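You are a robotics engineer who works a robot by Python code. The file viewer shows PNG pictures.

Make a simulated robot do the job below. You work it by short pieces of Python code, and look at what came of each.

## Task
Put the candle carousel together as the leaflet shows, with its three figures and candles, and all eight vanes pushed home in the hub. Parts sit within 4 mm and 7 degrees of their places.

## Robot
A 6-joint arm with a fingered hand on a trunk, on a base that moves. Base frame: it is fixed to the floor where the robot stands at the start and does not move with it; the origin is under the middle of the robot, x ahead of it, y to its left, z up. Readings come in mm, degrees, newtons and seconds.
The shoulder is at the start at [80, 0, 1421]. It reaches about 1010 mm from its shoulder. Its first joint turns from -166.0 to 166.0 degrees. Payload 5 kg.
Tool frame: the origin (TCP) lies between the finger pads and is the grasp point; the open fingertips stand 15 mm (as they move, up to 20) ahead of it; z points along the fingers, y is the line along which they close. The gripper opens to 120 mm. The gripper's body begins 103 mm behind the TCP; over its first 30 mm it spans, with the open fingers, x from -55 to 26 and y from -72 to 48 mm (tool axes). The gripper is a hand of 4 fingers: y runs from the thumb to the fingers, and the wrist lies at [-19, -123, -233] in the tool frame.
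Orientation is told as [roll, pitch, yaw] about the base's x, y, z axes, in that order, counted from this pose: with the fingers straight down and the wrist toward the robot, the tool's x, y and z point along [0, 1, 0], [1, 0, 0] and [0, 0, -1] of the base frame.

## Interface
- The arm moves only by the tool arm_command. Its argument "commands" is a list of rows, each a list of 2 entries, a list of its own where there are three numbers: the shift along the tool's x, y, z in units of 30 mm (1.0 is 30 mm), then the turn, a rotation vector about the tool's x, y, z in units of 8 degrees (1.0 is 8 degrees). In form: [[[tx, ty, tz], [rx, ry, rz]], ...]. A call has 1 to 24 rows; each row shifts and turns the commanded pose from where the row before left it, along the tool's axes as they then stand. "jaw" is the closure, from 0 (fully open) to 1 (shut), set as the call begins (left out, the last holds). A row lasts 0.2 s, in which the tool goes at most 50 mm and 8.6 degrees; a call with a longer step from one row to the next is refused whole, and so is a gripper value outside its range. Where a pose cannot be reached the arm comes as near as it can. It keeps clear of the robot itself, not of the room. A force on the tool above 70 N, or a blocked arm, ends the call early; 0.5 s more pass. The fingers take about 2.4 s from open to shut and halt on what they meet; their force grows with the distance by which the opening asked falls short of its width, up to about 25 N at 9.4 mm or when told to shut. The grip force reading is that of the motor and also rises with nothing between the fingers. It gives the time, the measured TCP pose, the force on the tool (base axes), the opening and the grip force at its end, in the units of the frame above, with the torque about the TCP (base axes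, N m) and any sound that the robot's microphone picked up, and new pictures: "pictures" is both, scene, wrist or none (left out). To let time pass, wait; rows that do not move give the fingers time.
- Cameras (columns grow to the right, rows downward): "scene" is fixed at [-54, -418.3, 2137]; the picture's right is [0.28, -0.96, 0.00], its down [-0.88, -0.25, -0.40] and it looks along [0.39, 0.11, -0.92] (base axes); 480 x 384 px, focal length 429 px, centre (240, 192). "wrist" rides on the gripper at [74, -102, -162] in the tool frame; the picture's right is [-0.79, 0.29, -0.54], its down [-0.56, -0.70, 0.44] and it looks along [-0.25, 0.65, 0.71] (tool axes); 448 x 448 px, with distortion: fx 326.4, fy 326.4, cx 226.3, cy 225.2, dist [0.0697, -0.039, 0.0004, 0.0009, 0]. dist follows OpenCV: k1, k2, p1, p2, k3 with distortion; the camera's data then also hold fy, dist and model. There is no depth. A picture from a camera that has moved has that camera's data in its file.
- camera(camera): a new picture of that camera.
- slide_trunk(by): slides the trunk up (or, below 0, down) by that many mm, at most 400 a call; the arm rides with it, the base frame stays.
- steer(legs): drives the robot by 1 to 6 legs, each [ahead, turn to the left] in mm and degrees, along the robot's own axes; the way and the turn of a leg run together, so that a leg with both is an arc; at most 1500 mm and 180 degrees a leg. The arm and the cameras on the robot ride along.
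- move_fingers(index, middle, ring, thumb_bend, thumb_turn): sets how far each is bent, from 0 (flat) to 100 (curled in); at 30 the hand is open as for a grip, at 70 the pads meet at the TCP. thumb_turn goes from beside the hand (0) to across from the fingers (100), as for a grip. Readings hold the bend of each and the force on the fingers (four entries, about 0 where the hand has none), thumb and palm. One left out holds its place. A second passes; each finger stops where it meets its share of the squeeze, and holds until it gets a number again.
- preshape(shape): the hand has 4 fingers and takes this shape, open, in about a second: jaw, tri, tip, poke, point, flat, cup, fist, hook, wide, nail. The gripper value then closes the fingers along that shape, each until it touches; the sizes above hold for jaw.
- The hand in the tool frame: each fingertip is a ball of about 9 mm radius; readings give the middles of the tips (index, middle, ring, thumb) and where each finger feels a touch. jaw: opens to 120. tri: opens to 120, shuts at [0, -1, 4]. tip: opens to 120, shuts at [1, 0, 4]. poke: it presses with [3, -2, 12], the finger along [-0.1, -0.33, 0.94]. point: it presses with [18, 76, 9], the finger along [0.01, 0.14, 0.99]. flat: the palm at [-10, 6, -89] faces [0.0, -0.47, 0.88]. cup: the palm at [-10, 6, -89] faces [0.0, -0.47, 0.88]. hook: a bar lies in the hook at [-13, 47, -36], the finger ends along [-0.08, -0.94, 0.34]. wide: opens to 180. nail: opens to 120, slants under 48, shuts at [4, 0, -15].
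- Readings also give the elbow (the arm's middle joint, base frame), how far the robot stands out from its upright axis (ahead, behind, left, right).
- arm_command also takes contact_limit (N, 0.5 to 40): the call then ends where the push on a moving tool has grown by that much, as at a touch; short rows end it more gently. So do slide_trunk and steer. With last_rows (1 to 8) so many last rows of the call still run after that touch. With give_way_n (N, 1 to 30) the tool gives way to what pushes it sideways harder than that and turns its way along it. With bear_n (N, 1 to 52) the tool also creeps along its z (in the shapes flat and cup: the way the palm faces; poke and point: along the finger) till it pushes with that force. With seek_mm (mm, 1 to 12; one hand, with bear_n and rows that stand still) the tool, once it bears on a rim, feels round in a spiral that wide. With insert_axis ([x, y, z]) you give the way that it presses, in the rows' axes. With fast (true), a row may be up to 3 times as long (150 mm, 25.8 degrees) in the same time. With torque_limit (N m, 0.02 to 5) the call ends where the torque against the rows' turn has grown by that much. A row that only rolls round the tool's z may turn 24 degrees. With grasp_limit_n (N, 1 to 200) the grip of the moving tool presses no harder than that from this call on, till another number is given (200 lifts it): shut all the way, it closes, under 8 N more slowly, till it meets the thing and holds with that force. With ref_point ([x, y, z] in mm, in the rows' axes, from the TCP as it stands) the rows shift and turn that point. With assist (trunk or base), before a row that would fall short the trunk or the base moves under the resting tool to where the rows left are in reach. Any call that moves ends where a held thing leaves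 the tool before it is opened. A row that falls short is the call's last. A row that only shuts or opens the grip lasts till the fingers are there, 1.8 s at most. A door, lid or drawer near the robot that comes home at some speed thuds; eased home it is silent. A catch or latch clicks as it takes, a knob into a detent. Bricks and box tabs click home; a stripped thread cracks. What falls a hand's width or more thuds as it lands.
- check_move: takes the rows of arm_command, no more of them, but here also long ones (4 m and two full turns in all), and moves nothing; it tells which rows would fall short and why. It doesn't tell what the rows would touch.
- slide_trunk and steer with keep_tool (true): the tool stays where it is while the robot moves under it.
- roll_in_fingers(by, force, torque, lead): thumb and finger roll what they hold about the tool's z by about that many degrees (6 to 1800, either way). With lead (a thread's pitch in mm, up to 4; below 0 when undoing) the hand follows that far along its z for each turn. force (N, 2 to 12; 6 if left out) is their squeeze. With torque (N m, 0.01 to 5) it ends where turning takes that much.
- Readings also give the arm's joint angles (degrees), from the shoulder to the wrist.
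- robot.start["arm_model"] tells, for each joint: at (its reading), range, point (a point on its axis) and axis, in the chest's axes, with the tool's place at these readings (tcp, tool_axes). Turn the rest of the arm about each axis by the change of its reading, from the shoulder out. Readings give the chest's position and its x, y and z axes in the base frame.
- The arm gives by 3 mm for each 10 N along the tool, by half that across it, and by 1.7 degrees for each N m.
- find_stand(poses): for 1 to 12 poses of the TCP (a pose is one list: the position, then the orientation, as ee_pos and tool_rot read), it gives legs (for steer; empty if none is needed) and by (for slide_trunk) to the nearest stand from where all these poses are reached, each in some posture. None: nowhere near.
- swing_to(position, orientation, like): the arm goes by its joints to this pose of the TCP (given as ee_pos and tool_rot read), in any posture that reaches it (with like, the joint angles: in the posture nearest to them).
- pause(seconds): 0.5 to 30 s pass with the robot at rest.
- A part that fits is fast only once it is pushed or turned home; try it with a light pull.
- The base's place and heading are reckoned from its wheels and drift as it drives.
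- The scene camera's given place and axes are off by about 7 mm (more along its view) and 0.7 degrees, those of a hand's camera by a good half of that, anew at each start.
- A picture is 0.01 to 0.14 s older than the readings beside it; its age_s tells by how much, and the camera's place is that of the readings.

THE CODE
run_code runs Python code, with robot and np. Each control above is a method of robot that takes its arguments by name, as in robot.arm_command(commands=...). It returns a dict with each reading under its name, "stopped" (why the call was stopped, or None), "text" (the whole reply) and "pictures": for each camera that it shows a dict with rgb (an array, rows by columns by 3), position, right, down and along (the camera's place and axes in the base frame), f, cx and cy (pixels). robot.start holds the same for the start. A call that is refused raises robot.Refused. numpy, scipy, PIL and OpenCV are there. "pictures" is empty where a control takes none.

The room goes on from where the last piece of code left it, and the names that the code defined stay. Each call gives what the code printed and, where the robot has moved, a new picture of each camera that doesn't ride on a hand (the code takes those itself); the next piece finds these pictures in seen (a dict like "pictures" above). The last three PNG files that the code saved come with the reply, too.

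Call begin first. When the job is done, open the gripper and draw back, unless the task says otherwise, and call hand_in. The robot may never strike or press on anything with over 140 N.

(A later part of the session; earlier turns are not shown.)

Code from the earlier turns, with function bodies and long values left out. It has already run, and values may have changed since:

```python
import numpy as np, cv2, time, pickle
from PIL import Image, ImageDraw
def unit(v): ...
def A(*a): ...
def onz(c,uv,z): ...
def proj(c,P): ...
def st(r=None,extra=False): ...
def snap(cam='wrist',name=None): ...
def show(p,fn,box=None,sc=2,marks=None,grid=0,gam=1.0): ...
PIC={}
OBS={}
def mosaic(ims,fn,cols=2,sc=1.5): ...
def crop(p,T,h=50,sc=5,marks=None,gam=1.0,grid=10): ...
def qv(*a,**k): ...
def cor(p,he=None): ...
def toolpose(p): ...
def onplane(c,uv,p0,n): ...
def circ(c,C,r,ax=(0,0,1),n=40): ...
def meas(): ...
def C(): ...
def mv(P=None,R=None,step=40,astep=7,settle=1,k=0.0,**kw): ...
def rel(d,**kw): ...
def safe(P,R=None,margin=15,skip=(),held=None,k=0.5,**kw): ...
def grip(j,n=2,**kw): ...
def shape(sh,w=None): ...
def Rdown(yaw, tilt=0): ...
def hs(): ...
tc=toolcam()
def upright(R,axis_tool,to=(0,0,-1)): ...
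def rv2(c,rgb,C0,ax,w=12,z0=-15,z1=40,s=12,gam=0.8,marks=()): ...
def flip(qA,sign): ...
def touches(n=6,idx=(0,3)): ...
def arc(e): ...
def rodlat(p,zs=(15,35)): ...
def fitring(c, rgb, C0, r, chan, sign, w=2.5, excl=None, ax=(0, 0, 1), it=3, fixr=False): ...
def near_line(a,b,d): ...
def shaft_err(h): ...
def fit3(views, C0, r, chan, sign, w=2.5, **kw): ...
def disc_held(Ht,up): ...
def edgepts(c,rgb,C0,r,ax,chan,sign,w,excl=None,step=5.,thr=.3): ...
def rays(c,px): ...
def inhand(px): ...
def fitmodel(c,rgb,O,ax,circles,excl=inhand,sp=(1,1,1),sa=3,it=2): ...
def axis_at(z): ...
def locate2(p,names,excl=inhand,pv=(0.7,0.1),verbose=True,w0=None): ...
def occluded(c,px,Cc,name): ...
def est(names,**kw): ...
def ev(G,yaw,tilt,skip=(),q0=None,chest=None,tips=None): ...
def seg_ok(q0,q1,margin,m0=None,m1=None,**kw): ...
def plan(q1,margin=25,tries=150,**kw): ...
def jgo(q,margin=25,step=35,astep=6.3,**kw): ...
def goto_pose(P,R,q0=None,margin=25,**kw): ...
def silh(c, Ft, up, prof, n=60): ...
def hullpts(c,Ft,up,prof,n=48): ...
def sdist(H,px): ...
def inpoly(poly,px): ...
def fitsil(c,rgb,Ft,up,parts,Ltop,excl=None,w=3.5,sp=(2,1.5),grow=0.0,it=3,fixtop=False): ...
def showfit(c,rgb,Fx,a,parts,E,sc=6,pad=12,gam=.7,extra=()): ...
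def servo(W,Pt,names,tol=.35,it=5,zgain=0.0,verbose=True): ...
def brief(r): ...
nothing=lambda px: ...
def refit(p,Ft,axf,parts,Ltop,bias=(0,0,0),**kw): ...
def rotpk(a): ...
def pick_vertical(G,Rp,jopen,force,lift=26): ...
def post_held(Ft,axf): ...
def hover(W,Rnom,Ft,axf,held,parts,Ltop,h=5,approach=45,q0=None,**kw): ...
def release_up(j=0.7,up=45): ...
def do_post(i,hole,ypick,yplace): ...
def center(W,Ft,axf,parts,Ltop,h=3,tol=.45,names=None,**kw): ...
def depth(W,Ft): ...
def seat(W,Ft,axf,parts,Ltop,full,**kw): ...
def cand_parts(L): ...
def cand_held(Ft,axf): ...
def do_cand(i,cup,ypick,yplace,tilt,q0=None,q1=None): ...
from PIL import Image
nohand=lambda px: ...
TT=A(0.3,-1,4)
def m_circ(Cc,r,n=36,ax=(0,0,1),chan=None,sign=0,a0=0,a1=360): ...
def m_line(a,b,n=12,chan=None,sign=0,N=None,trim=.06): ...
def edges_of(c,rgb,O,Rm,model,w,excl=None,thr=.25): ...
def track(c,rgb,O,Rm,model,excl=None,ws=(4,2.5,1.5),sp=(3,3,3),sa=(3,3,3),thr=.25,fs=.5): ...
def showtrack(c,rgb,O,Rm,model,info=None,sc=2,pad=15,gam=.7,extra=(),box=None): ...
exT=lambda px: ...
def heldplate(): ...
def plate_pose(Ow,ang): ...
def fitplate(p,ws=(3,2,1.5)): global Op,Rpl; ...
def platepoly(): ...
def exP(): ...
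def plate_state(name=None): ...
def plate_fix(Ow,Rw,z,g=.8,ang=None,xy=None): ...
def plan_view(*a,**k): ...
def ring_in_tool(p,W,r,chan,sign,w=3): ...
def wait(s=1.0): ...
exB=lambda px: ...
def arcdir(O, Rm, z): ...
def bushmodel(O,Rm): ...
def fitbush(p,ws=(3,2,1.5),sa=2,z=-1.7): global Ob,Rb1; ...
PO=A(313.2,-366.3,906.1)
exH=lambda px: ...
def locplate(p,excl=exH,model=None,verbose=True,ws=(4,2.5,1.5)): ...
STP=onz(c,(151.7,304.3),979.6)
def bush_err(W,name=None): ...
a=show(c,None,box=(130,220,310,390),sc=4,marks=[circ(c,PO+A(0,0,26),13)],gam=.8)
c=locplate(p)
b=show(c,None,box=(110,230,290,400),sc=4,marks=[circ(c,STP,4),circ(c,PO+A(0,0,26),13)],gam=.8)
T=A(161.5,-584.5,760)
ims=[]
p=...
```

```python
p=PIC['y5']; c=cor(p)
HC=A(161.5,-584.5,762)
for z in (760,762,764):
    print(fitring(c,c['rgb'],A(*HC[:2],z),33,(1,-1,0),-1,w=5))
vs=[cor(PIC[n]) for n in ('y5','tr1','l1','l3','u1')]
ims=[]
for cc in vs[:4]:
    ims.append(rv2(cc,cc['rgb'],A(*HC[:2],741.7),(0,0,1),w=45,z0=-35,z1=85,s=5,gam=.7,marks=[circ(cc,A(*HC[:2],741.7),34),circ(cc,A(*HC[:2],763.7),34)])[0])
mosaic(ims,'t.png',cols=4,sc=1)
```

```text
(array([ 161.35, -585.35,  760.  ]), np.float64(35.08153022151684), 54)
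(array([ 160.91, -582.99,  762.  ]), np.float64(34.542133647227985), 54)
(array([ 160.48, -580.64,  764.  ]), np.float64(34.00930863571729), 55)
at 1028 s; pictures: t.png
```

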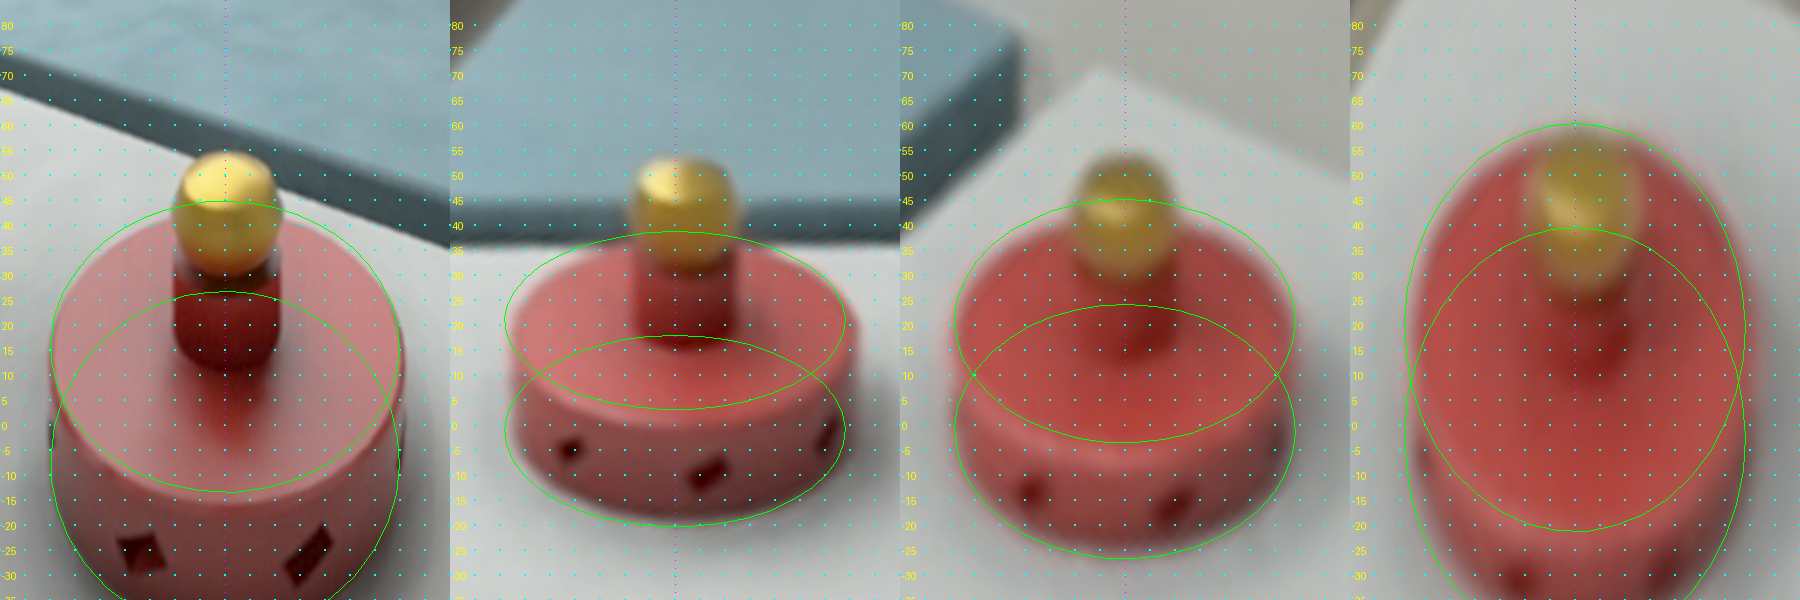

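```python
HC=A(161.0,-583.3,761.7)
OBS['hub']=('cyl',HC,36,742,762); OBS['knob']=('cyl',HC,12,742,792)
tipsH=[[12,54,5],[-11,54,5],[-33,-8,-66],[0,-54,3]]
for y in (-90,-70,-50,-30): ev(HC+A(0,0,-8),y,0,skip=('hub','table'),tips=tipsH)
safe(C()[0]+A(0,0,70),margin=15)
shape('tri',88)
Rp=Rdown(-70,0)
goto_pose(HC+A(0,0,60)-Rp@TT,Rp); 
safe(HC+A(0,0,15)-Rp@TT,Rp,margin=2,step=10); wait(.5); st(None,True)
p=snap(name='y6'); c=cor(p)
show(p,'w.png',sc=2,marks=[circ(c,HC,35),circ(c,HC+A(0,0,29),8)])
```

```text
-90 0 [ 82.47  20.93   0.    41.6  -10.32 -26.14  15.3 ] 0.0 [(12.0, 'blue', 'f1'), (14.9, 'knob', 'f2'), (15.3, 'plate', 'cam')]
-70 0 [ 87.54  23.64   0.    37.06  23.55 -26.97 -35.41] 0.0 [(14.9, 'knob', 'f2'), (17.3, 'blue', 'f1'), (29.0, 'plate', 'cam')]
-50 0 [ 91.45  36.64   0.    11.94  52.95 -29.93 -84.15] 0.1 [(14.9, 'knob', 'f2'), (28.8, 'blue', 'f1'), (63.0, 'plate', 'cam')]
-30 0 [ 93.15  38.32   0.    11.94  50.84 -41.88 -99.39] 22.5 [(14.9, 'knob', 'f2'), (45.6, 'blue', 'f1'), (105.8, 'plate', 'cam')]
t 1038.0 pos [160.7, -582.7, 780.6] rot [-0.1, 0.1, -70.1] F [0.8, -0.3, 0.4] M [0.03, -0.02, 0.01] w 89.4 ff 0.1 stop: None
   q [87.5, 19.8, 0.0, 48.2, 18.5, -33.8, -29.8] elbow [85.4, -176.2, 1179.3] tips [[11.0, 53.0, 5.1], [-10.8, 52.8, 5.0], [-32.9, -7.3, -64.4], [-0.2, -53.8, 3.6]] fF [0.0, 0.0, 0.0, 0.0, 0.0, 0.0] bend [41.0, 41.0, 95.0, 40.0, 99.0]
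    mean force : [0.46, -0.11, 0.13]
at 1038 s; pictures: scene, w.png
```

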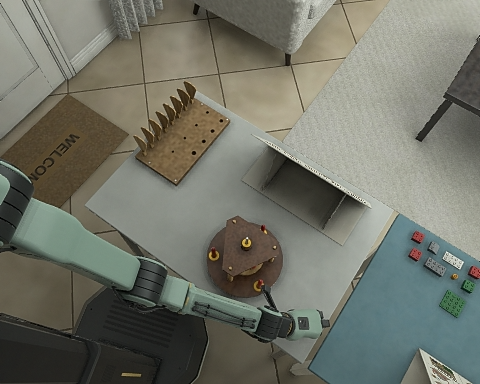

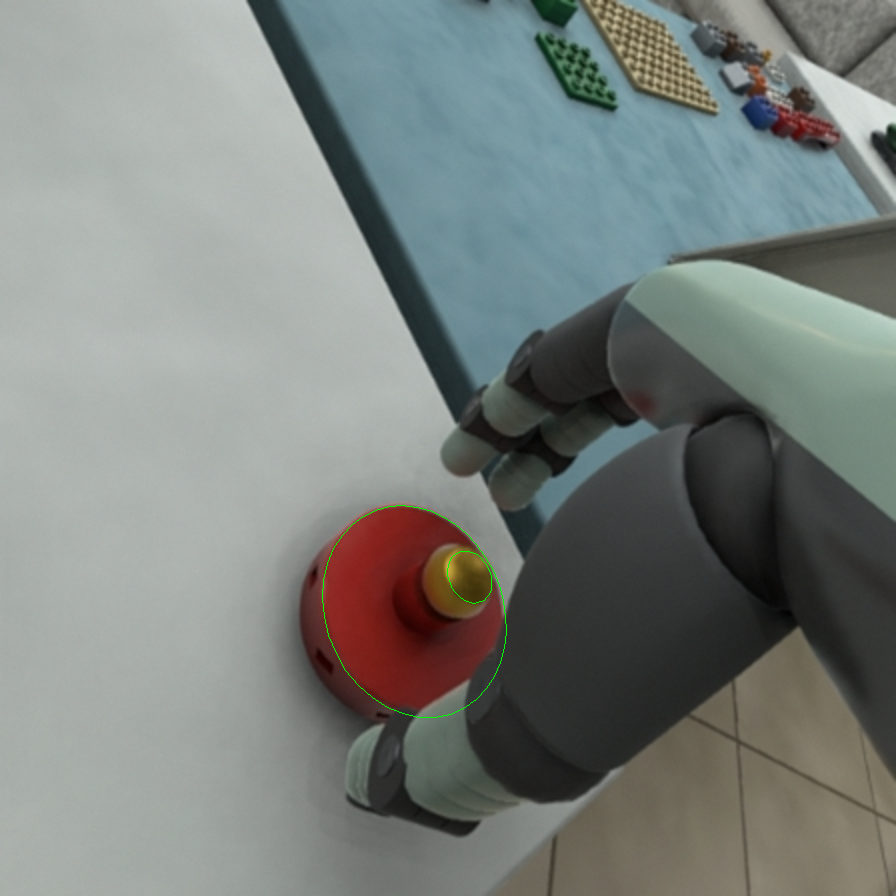

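```python
r=mv(HC+A(0,0,-7.2)-Rp@TT,Rp,step=3,contact_limit=2.5); wait(.5); p0=snap(name='y7'); print(meas()[0])
grip(1.0,n=3,grasp_limit_n=12); wait(1.5); T=touches(3,(0,1,3)); p1=snap(name='y8')
r=rel((0,0,25),step=3,contact_limit=5); T=touches(3,(0,1,3)); p2=snap(name='y9')
P,R=toolpose(p0); Oh=R.T@(HC-P); Rh=R.T@np.eye(3); print(Oh)
MH=[m_circ(A(0,0,0),34,60),m_circ(A(0,0,29),8,24),m_circ(A(0,0,-19.5),35,60)]
mosaic([showtrack(tc,q['rgb'],Oh,Rh,MH,None,sc=4,box=(140,210,310,380)) for q in (p0,p2)],'t.png',cols=2,sc=1)
```

```text
[ 159.97 -584.    757.51]
touch [[11.1, 33.5, 2.9], [-10.2, 31.8, 4.7], [0.8, -35.8, 5.3]] tips [[10.7, 39.1, 5.5], [-10.5, 38.8, 5.0], [-0.4, -43.5, 4.0]] w 61.4 fF [5.7, 6.4, 0.0, 0.0, 11.3, 0.1] Fm [ 0.06 -0.53  1.2 ]
touch [[11.2, 31.6, 2.9], [-10.0, 31.9, 4.6], [0.8, -35.8, 5.0]] tips [[10.7, 39.1, 5.5], [-10.5, 38.8, 5.0], [-0.4, -43.5, 4.0]] w 61.3 fF [5.3, 6.1, 0.0, 0.0, 11.1, 0.0] Fm [-0.17  0.03 -0.36]
[ 1.46 -0.13 -5.19]
at 1049 s; pictures: scene, t.png
```

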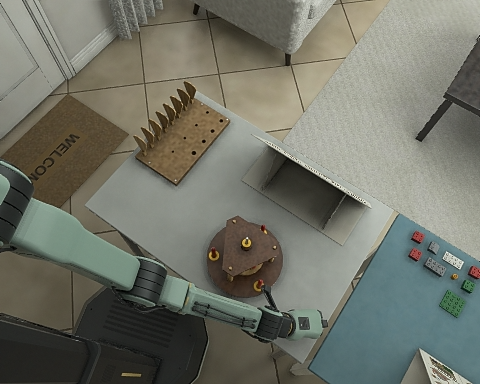

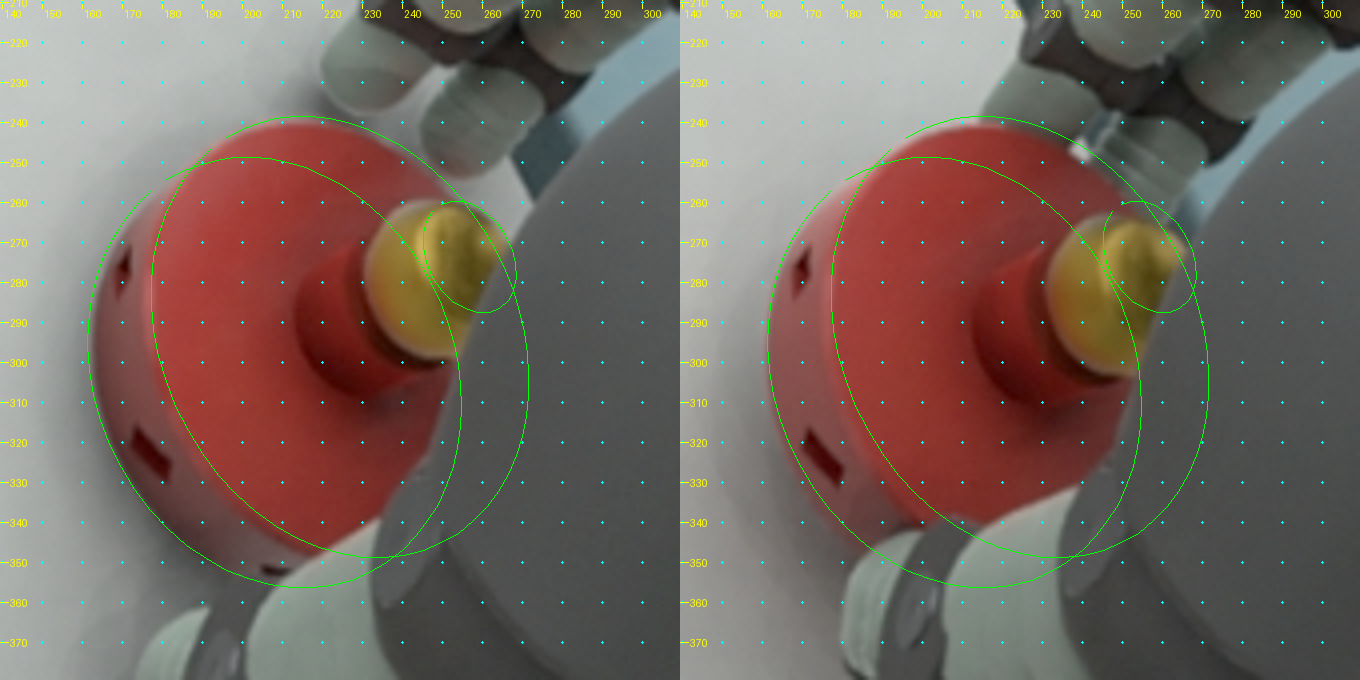

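```python
THH=np.array([(448,150),(300,200),(268,258),(256,285),(248,300),(243,328),(218,337),(205,336),(190,341),(178,358),(176,380),(240,410),(300,400),(448,405)],np.float32)
exHub=lambda px:inpoly(THH,px)
def hubmodel(c,O,Rm,Rr=34.6,H=20,rn=10.6):
    v=Rm.T@(c['position']-O); a=np.degrees(np.arctan2(v[1],v[0]))
    return [m_circ(A(0,0,-.5),Rr-.3,40,a0=a+100,a1=a+260,chan=(1,-1,0),sign=-1),m_circ(A(0,0,-H+.5),Rr-.3,36,a0=a-75,a1=a+75,chan=(1,-1,0),sign=-1),m_circ(A(0,0,0),rn,20,a0=a-70,a1=a+70,chan=(1,0,0),sign=1)]
for Rr,H in ((34,20),(34.5,20),(35,20),(34,21),(34,22),(34.5,21),(34.5,19)):
    out=[]
    for n in ('y5','y6','y7'):
        c=cor(PIC[n]); O0=A(*HC[:2],741.7+H); O,Rm,inf=track(c,PIC[n]['rgb'],O0,np.eye(3),hubmodel(c,O0,np.eye(3),Rr,H),exHub if n!='y5' else None,sp=(3,3,.02),sa=(.01,.01,.01),ws=(5,3,2))
        out.append((O[:2].round(1).tolist(),round(inf['med'],2),inf['n']))
    print(Rr,H,out)
mosaic([showtrack(c,PIC['y7']['rgb'],O,Rm,hubmodel(c,O,Rm,34.5,19),inf,sc=5,box=(150,225,290,365))],'t.png',cols=1,sc=1)
```

```text
34 20 [([160.8, -584.2], 0.6, (55, 88)), ([162.0, -583.4], 0.41, (50, 73)), ([160.6, -582.4], 0.15, (59, 62))]
34.5 20 [([161.0, -584.5], 0.2, (84, 87)), ([161.7, -583.6], 0.2, (67, 73)), ([160.2, -582.4], 0.33, (56, 61))]
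35 20 [([161.4, -586.1], 0.18, (83, 87)), ([161.3, -583.5], 0.45, (51, 72)), ([159.6, -582.5], 0.69, (32, 61))]
34 21 [([160.9, -583.8], 0.4, (74, 87)), ([162.0, -583.1], 0.23, (63, 72)), ([160.5, -581.9], 0.42, (53, 60))]
34 22 [([160.9, -583.2], 0.63, (57, 87)), ([161.9, -582.6], 0.54, (51, 71)), ([160.5, -581.1], 0.45, (39, 61))]
34.5 21 [([161.0, -583.8], 0.55, (58, 87)), ([161.6, -583.1], 0.5, (52, 71)), ([160.1, -581.7], 0.56, (37, 61))]
34.5 19 [([160.9, -584.9], 0.7, (45, 87)), ([161.9, -583.9], 0.32, (61, 73)), ([160.3, -582.9], 0.11, (59, 62))]
at 1049 s; pictures: t.png
```

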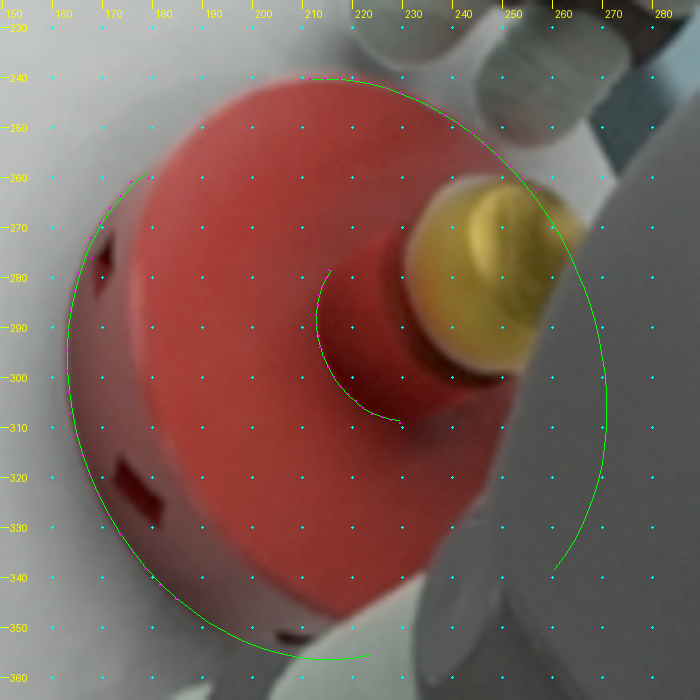

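```python
def fithub(p,ws=(4,2.5,1.5),z=None):
    global Oh,Rh
    if z is not None: v=Oh-tc['position']; Oh=Oh+v*(z-Oh[2])/v[2]
    M=hubmodel(tc,Oh,Rh,34.3,20); Oh,Rh,inf=track(tc,p['rgb'],Oh,Rh,M,exHub,ws=ws,sp=(2,2,.03),sa=(1.5,1.5,.01)); inf['M']=M
    print('hub',Oh,np.degrees(Rh[:2,2]),'foot',Oh+Rh@A(0,0,-20),round(inf['med'],2),inf['n'],inf['cov'][3:5]); return inf
fithub(PIC['y7'],z=-4.6); inf=fithub(PIC['y9'],z=-4.6); inf=fithub(PIC['y9'],z=-4.6)
OBS.pop('hub'); OBS.pop('knob')
HH=np.array([[*(Oh+Rh@A(25*np.cos(t),25*np.sin(t),-10)),12] for t in np.linspace(0,6.28,14)])
safe(C()[0]+A(0,0,70),margin=3,held=HH,step=15)
Rn=upright(Rdown(-20,0),-Rh[:,2]); Ft=Oh+Rh@A(0,0,-20)
goto_pose(STP+A(0,0,14)+Rn@A(-45,15,0)-Rn@Ft,Rn,held=HH,step=25,astep=4,margin=20); wait(.6); hs()
p=snap(name='y10'); inf=fithub(p,z=-4.6)
def exHH(px):
    H=hullpts(tc,Oh+Rh@A(0,0,-20),Rh[:,2],[(0,36),(20,36)]); return exH(px)|exHub(px)|(sdist(H,px)<2)
c=locplate(p,exHH)
mosaic([showtrack(tc,p['rgb'],Oh,Rh,inf['M'],inf,sc=3,box=(60,200,300,420),extra=[circ(c,STP,4),circ(c,PO+A(0,0,26),13)]),crop(c,STP,h=14,sc=14,marks=[circ(c,STP,3.2),circ(c,STP-A(0,0,1),4)],grid=2)],'t.png',sc=1)
```

```text
hub [ 0.96 -0.85 -4.59] [-0.36 -0.65] foot [ 1.09 -0.63 15.41] 0.2 (59, 62) [0.33 0.52]
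hub [ 1.12 -2.54 -4.58] [-3.57 -2.06] foot [ 2.36 -1.82 15.37] 0.11 (59, 61) [0.33 0.52]
hub [ 1.11 -2.57 -4.6 ] [-3.66 -2.16] foot [ 2.39 -1.81 15.35] 0.11 (58, 61) [0.34 0.48]
w 61.3 ff 12.0 tips [10.7, 39.1, 5.5] [-10.8, 38.5, 5.0] [-0.4, -43.5, 4.0] fF [5.3, 6.0, 0.1, 0.0, 11.2, 0.0] F [-1.2, 0.5, -0.2] M [0.0, 0.0, -0.02] [('mean force', [-0.22, 0.23, -0.4]), ('touch', [[10.7, 33.7, 4.0], [-10.9, 32.3, 5.3], None, [1.2, -36.1, 5.4]])]
hub [ 1.12 -2.26 -4.61] [-3.16 -3.5 ] foot [ 2.22 -1.04 15.32] 0.19 (61, 64) [0.35 0.48]
locplate [-1.38 -0.49 -0.   -0.    0.    0.02] 0.45 (76, 118) dP [0.69 1.28 0.  ]
at 1055 s; pictures: scene, t.png
```

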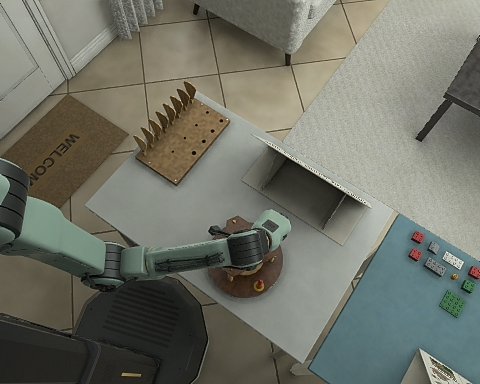

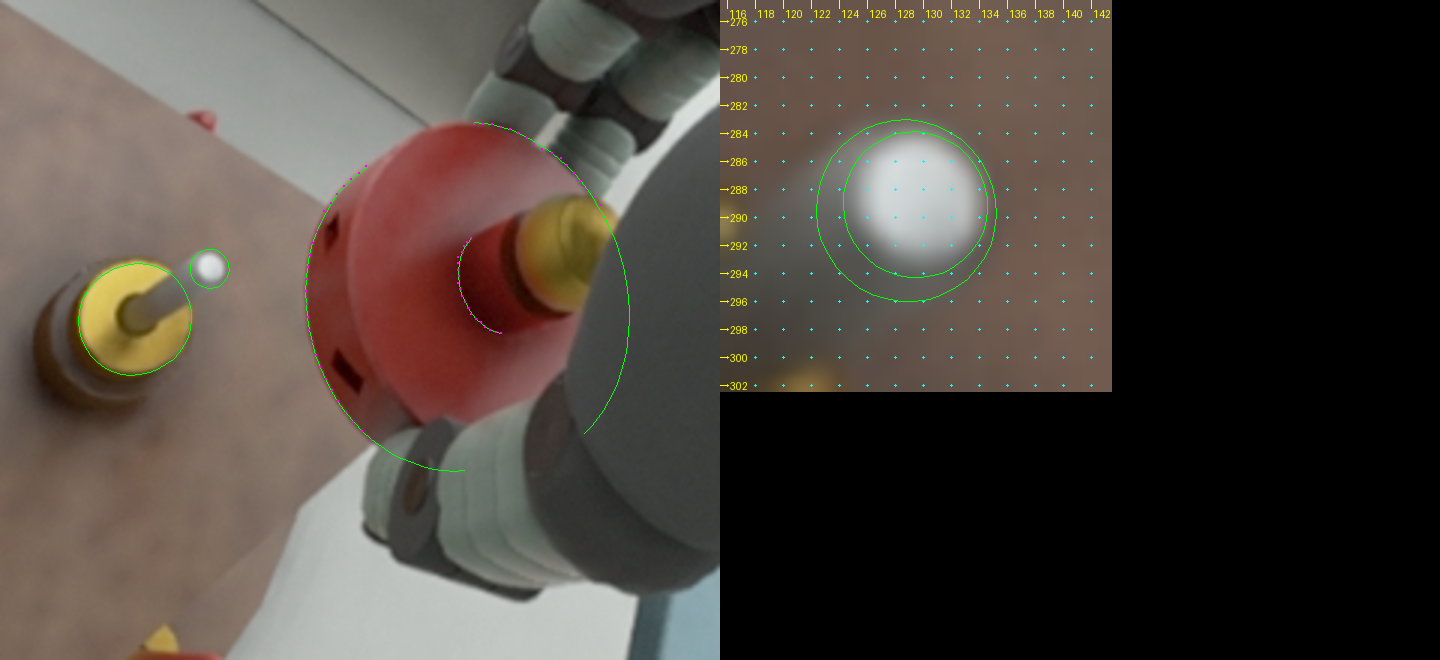

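```python
STP=onz(c,(129.7,288.5),979.6); print(STP)
def hub_err(W,name=None):
    p=snap(name=name); fithub(p,z=-4.6); c=locplate(p,exHH,verbose=False); Ft=Oh+Rh@A(0,0,-20); e=W-(c['P']+c['R']@Ft); print('  err',e,'axis',np.degrees((c['R']@Rh)[:2,2]),c['inf']['n'],c['inf']['x'][:3]); return c,e
ax=unit(Rh[:,2]+np.radians(A(.36,.65,0))); Ft=Oh+Rh@A(0,0,-20); Rn=upright(Rdown(-20,0),-ax)
mv(STP+A(0,0,8)-Rn@Ft,Rn,step=8,astep=1); wait(.5)
for i in range(6):
    c,e=hub_err(STP+A(0,0,3))
    if np.linalg.norm(e[:2])<.35 and abs(e[2])<1.5: break
    rel(e*A(.85,.85,.8),step=3,settle=2,contact_limit=2)
r=rel((0,0,-12),step=1,contact_limit=1.5); hs(); c,e=hub_err(STP)
show(c,'w.png',box=(100,220,300,400),sc=5,marks=[circ(c,STP,4),circ(c,PO+A(0,0,26),13)],gam=.8)
```

```text
[ 313.58 -365.85  979.6 ]
hub [ 1.18 -2.35 -4.6 ] [-3.67 -3.66] foot [ 2.46 -1.08 15.32] 0.19 (60, 63) [0.36 0.48]
  err [ 1.3  -0.39 -4.53] axis [-1.45 -0.89] (74, 83) [ 0.78 -0.33  0.99]
hub [ 1.21 -2.36 -4.6 ] [-3.47 -3.51] foot [ 2.42 -1.13 15.32] 0.18 (60, 63) [0.38 0.46]
  err [ 0.43 -0.14 -1.15] axis [-1.22 -0.84] (64, 76) [-0.11 -0.47  0.09]
hub [ 1.18 -2.34 -4.6 ] [-3.75 -3.61] foot [ 2.49 -1.08 15.32] 0.18 (60, 63) [0.36 0.45]
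  err [ 0.28 -0.03 -0.37] axis [-1.46 -0.94] (66, 76) [ 0.73 -1.43  0.05]
w 60.9 ff 12.3 tips [12.4, 38.4, 5.0] [-12.2, 39.5, 4.7] [1.4, -42.6, 3.5] fF [5.3, 6.3, 0.0, 0.1, 12.0, 0.1] F [0.1, 0.6, -1.5] M [0.01, 0.01, -0.02] [('touch', [[12.2, 32.9, 3.6], [-11.1, 31.5, 4.6], None, [1.4, -36.8, 5.3]])]
hub [ 1.26 -1.92 -4.63] [-3.35 -3.52] foot [ 2.43 -0.69 15.3 ] 0.15 (59, 64) [0.38 0.46]
  err [-0.56  0.31  9.24] axis [-1.15 -0.66] (62, 66) [ 1.29 -1.59  1.18]
at 1062 s; pictures: scene, w.png
```

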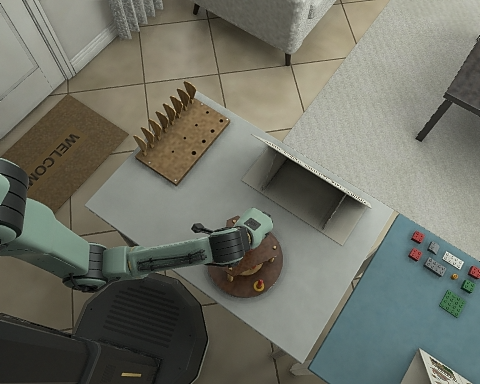

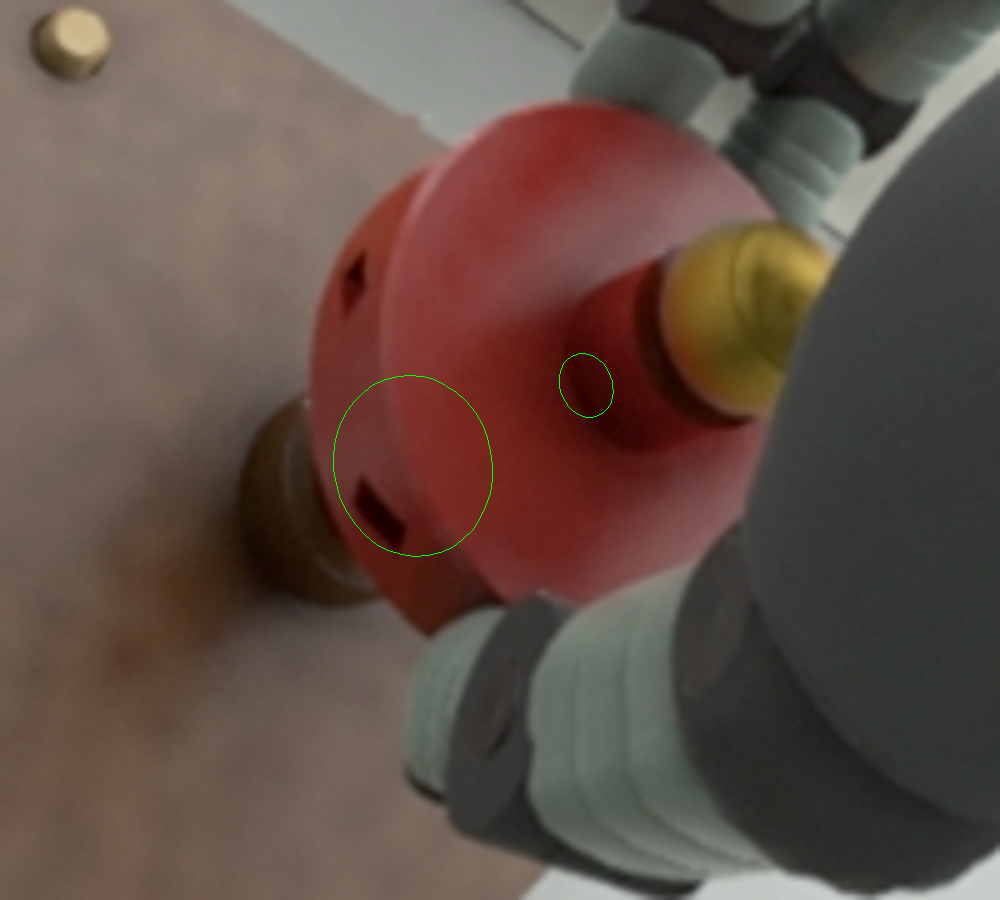

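```python
r=rel((0,0,-33),step=1.2,contact_limit=3); hs(); c,e=hub_err(STP)
if r.get('bad'):
    r=rel((0,0,-6),step=.8,contact_limit=6); hs(); c,e=hub_err(STP,'y11')
show(c,'w.png',box=(100,200,320,400),sc=4,marks=[circ(c,STP,4),circ(c,PO+A(0,0,26),13)],gam=.8)
```

```text
t 1064.8 pos [316.2, -368.1, 974.0] rot [-2.3, 2.5, -20.2] F [-0.3, -0.2, 1.0] M [-0.06, -0.02, 0.02] w 60.8 ff 12.3 stop: stopped in row 13: the force on the tool changed by as much as was asked; the commanded pose now lies on the row's line, as far along as the tool got
    touch : [[12.1, 32.6, 4.5], [-11.2, 32.6, 5.8], None, [1.0, -35.6, 4.5]]
    stopped in row 13 : the force on the tool changed by as much as was asked; the commanded pose now lies on the row's line, as far along as the tool got
w 60.8 ff 12.3 tips [12.2, 40.1, 5.4] [-11.3, 39.2, 4.5] [1.4, -42.6, 3.5] fF [5.3, 6.0, 0.0, 0.0, 11.9, 0.0] F [-0.3, -0.2, 1.0] M [-0.06, -0.02, 0.02] [('touch', [[12.1, 32.6, 4.5], [-11.2, 32.6, 5.8], None, [1.0, -35.6, 4.5]]), ('stopped in row 13', "the force on the tool changed by as much as was asked; the commanded pose now lies on the row's line, as far along as the tool got")]
hub [ 1.38 -1.58 -4.63] [-3.42 -3.08] foot [ 2.57 -0.51 15.31] 0.23 (52, 63) [0.39 0.47]
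  err [-2.16  1.1  23.  ] axis [-0.78 -0.79] (43, 52) [-0.31  0.17  2.62]
t 1066.5 pos [316.1, -367.8, 973.8] rot [-2.3, 2.5, -20.2] F [-0.2, 0.0, 0.3] M [-0.03, -0.03, 0.0] w 61.0 ff 11.8 stop: stopped in row 6: the force on the tool changed by as much as was asked; the commanded pose now lies on the row's line, as far along as the tool got
    touch : [[10.7, 32.4, 3.9], [-10.9, 32.9, 5.9], None, [0.6, -35.9, 4.8]]
    stopped in row 6 : the force on the tool changed by as much as was asked; the commanded pose now lies on the row's line, as far along as the tool got
w 61.0 ff 11.8 tips [11.1, 38.8, 4.8] [-11.4, 39.0, 4.9] [1.4, -42.6, 3.5] fF [6.4, 6.2, 0.1, 0.0, 12.2, 0.0] F [-0.2, 0.0, 0.3] M [-0.03, -0.03, 0.0] [('touch', [[10.7, 32.4, 3.9], [-10.9, 32.9, 5.9], None, [0.6, -35.9, 4.8]]), ('stopped in row 6', "the force on the tool changed by as much as was asked; the commanded pose now lies on the row's line, as far along as the tool got")]
hub [ 1.01 -1.63 -4.58] [-4.34 -3.43] foot [ 2.52 -0.43 15.33] 0.19 (54, 63) [0.4  0.48]
  err [-0.95  0.58 20.75] axis [-1.4  -1.55] (37, 52) [ 0.35 -0.75  0.05]
at 1067 s; pictures: scene, w.png
```

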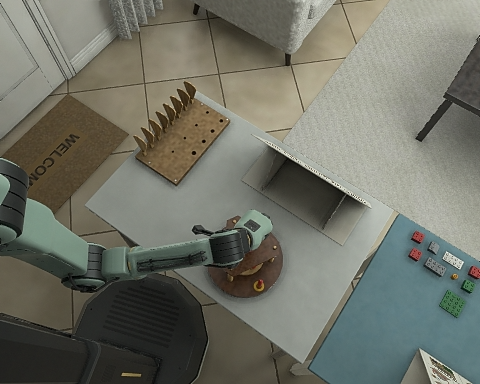

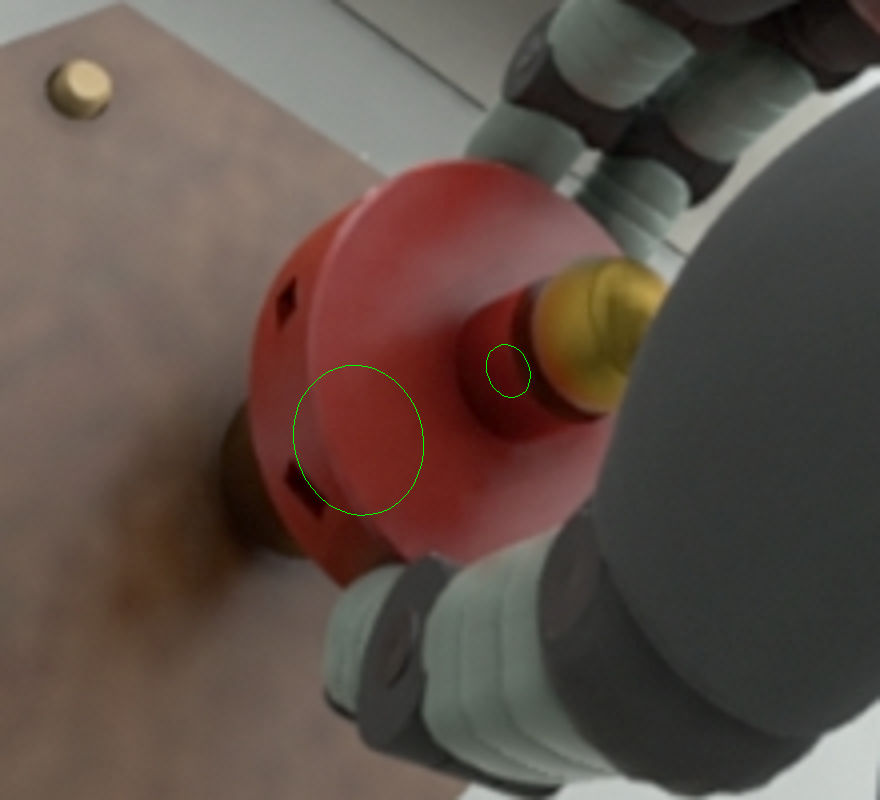

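```python
grip(1-74/120.,n=3); wait(.8); grip(1-90/120.); wait(.6); hs()
p1=snap(name='y12')
r=rel((0,0,65),step=8,contact_limit=3); p=snap(name='y13')
OBS['hub']=('cyl',A(313.5,-366,958),35,957,979); OBS['knob']=('cyl',A(313.5,-366,958),12,957,1008)
def rot(im,a): return im.rotate(a,resample=Image.BICUBIC,expand=False)
ims=[rot(show(PIC['l2'],None,box=(-15,150,75,250),sc=7),115),rot(show(PIC['l1'],None,box=(35,115,125,215),sc=7),105),rot(show(PIC['l2'],None,box=(45,275,135,375),sc=7),120),rot(show(PIC['l2'],None,box=(115,295,205,395),sc=7),120)]
mosaic(ims,'t.png',sc=1); mosaic([p1,p],'w.png',sc=1.6)
```

```text
w 90.0 ff 0.1 tips [11.9, 53.8, 4.9] [-11.1, 54.3, 4.9] [-0.2, -55.0, 4.1] fF [0.1, 0.1, 0.0, 0.0, 0.0, 0.0] F [-1.1, -0.2, 0.3] M [0.03, -0.01, 0.01] [('mean force', [-0.39, 0.15, -0.35])]
at 1074 s; pictures: scene, t.png, w.png
```

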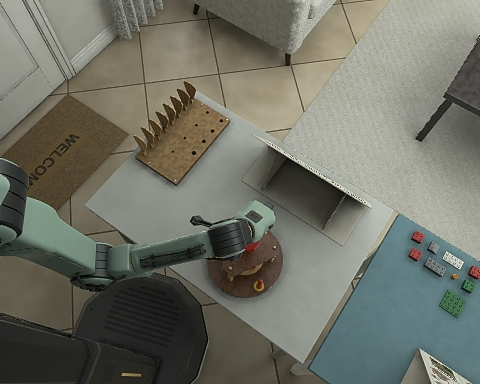

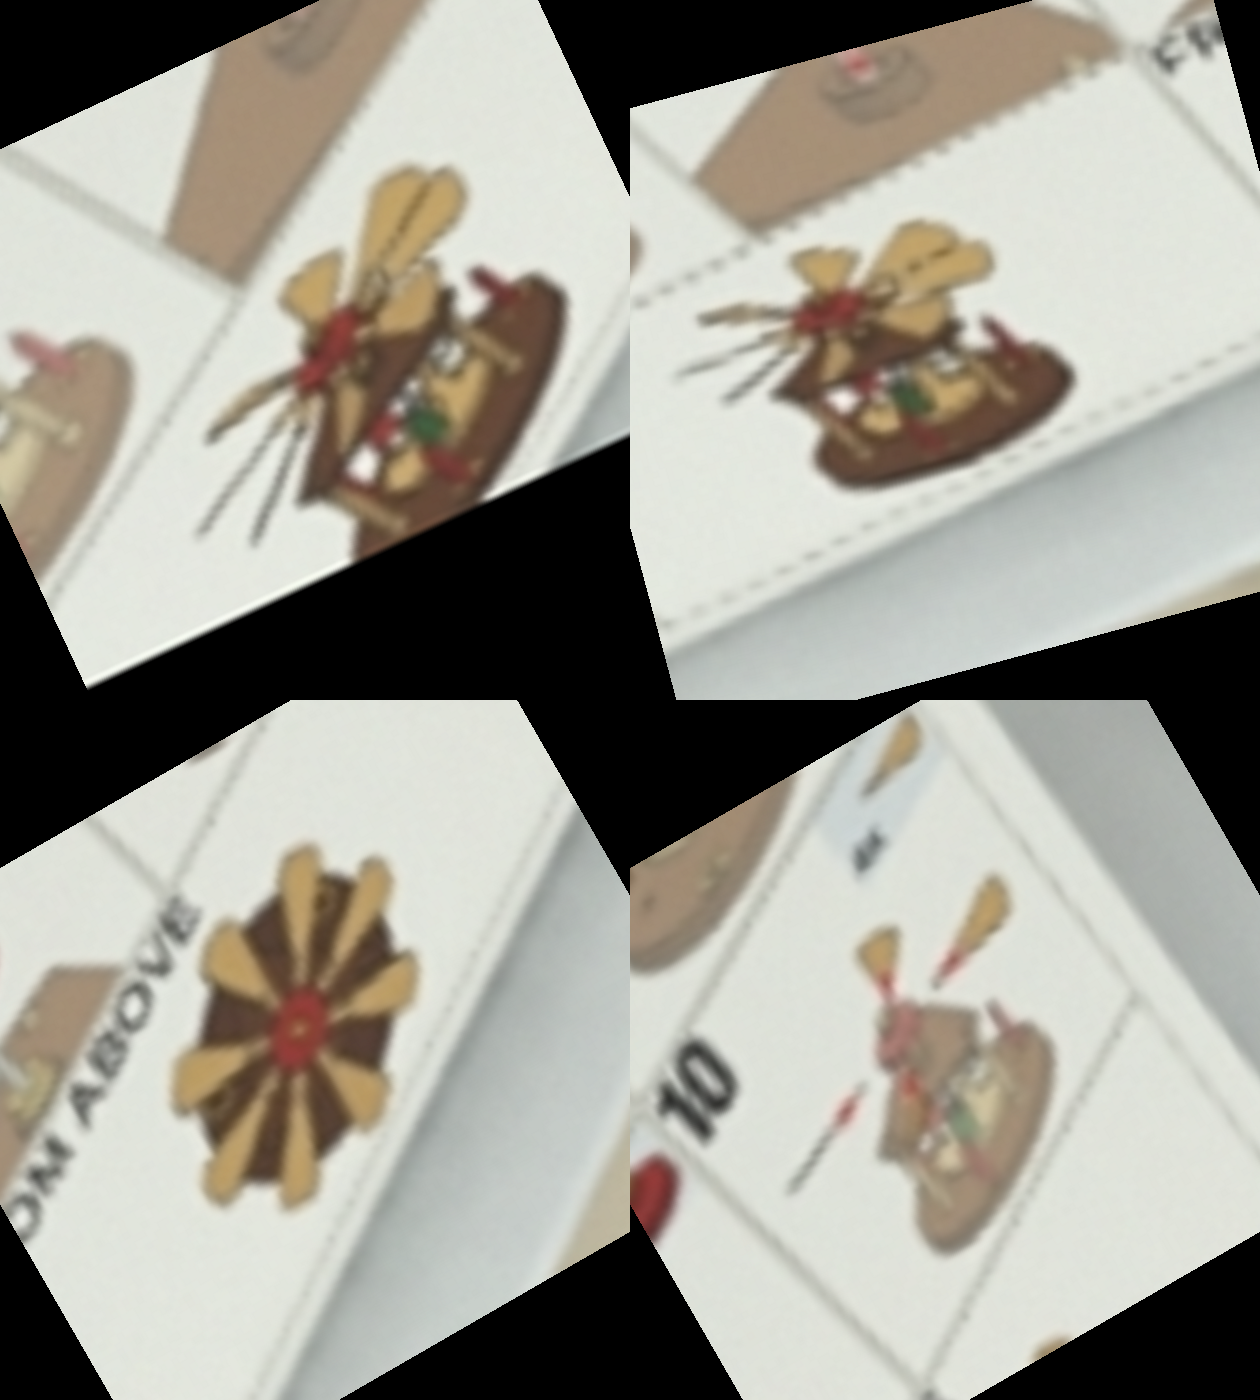

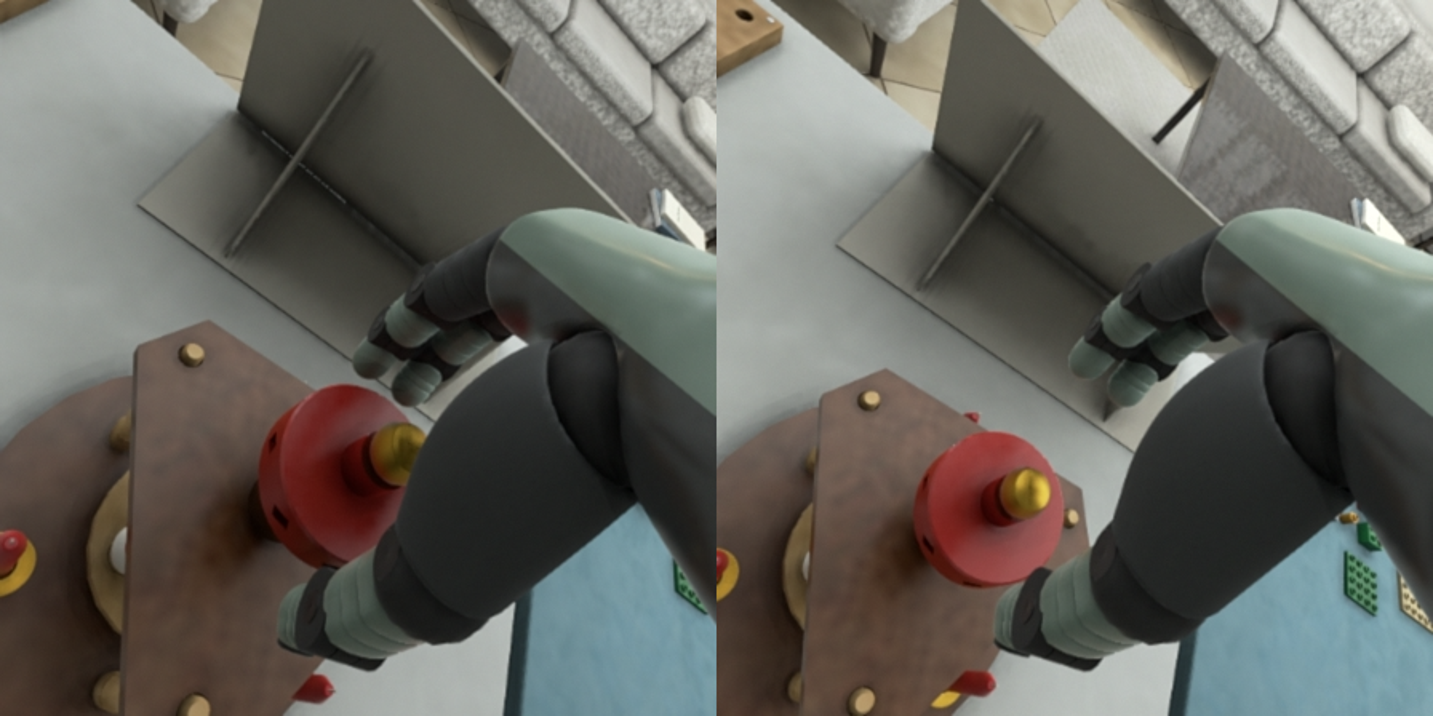

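```python
_,Lc,LR,Lh=OBS['leaflet']; print(Lc,LR)
def rectleaf(n,uv,hw=45,hh=40,s=9):
    c=cor(PIC[n]); X=onplane(c,uv,Lc,LR[:,2]); ex=LR[:,0]*np.sign(LR[1,0]); ey=LR[:,1]*np.sign(LR[2,1])
    a=np.arange(-hw,hw,1/s); b=np.arange(hh,-hh,-1/s); Pp=X+a[None,:,None]*ex+b[:,None,None]*ey
    uv=proj(c,Pp.reshape(-1,3)).reshape(len(b),len(a),2).astype(np.float32)
    return show(cv2.remap(c['rgb'],uv[...,0],uv[...,1],cv2.INTER_LANCZOS4),None,sc=1,grid=50)
mosaic([rectleaf('l2',(22,205)),rectleaf('l1',(80,162)),rectleaf('l3',(25,218)),rectleaf('l2',(118,285))],'t.png',sc=1)
```

```text
[ 632.13 -512.84  877.61] [[-0.33  0.47  0.82]
 [-0.94 -0.17 -0.29]
 [ 0.   -0.87  0.5 ]]
at 1074 s; pictures: t.png
```

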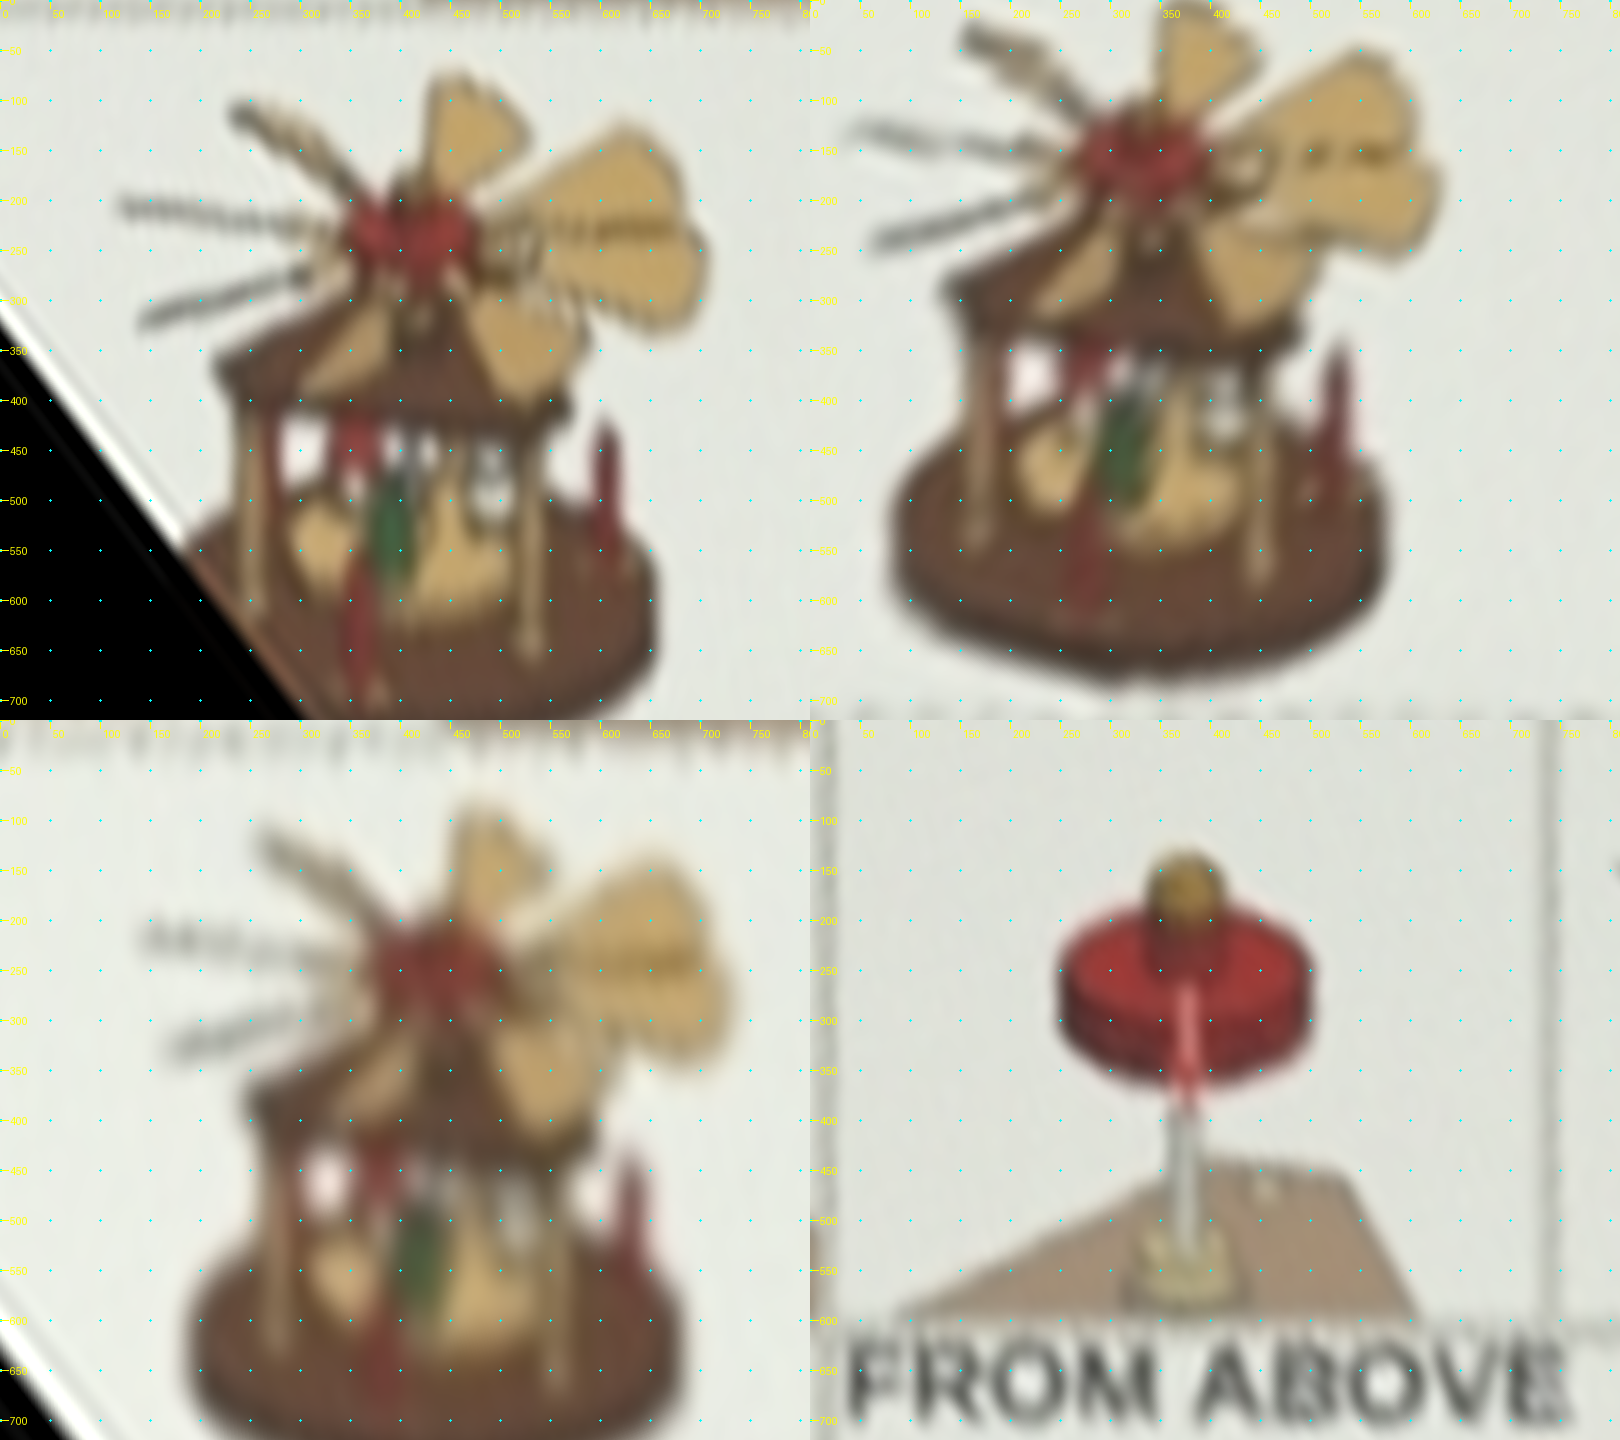

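```python
safe(C()[0]+A(0,0,15),margin=5); shape('flat')
c=locplate(PIC['y13']); HO=A(313.5,-366,978)
HO,HR,inf=track(c,c['rgb'],HO,np.eye(3),hubmodel(c,HO,np.eye(3),34.3,20)+[m_circ(A(0,0,28.5),7.5,16)],exH,sp=(2,2,2),sa=(1,1,.01),ws=(5,3,2)); print(HO,np.degrees(HR[:2,2]),inf['n'])
def unwrap(c,O,Rm,a0,a1,r=34,s=14,z0=-22,z1=2,gam=.6):
    t=np.radians(np.arange(a0,a1,np.degrees(1/s/r))); z=np.arange(z1,z0,-1/s)
    Pp=np.stack([r*np.cos(t)[None]+0*z[:,None],r*np.sin(t)[None]+0*z[:,None],z[:,None]+0*t[None]],-1)@Rm.T+O
    uv=proj(c,Pp.reshape(-1,3)).reshape(len(z),len(t),2).astype(np.float32)
    im=cv2.remap(c['rgb'],uv[...,0],uv[...,1],cv2.INTER_CUBIC); im=Image.fromarray((255*(im/255.)**gam).astype(np.uint8)); d=ImageDraw.Draw(im)
    for a in range(int(np.ceil(a0/5)*5),int(a1),5):
        x=np.radians(a-a0)*r*s; d.text((x-8,0),str(a),fill=(255,255,0))
        for zz in range(0,int(z0),-5): y=(z1-zz)*s; d.rectangle((x-1,y-1,x,y),fill=(0,255,255))
    return im
v=c['position']-HO; a=np.degrees(np.arctan2(v[1],v[0])); print(a)
c12=locplate(PIC['y12'])
mosaic([unwrap(c,HO,HR,a-65,a+65),unwrap(c12,HO,HR,a-65,a+65)],'t.png',cols=1,sc=1)
```

```text
locplate [ 0.99 -1.01  0.01  0.    0.    0.04] 0.44 (91, 126) dP [-1.42  0.09 -0.01]
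[ 312.77 -365.08  979.64] [-0.2   0.72] (66, 77)
119.38538885425469
locplate [ 0.86  0.61  0.03 -0.    0.   -0.95] 0.56 (56, 91) dP [-0.19 -0.99 -0.03]
at 1075 s; pictures: scene, t.png
```

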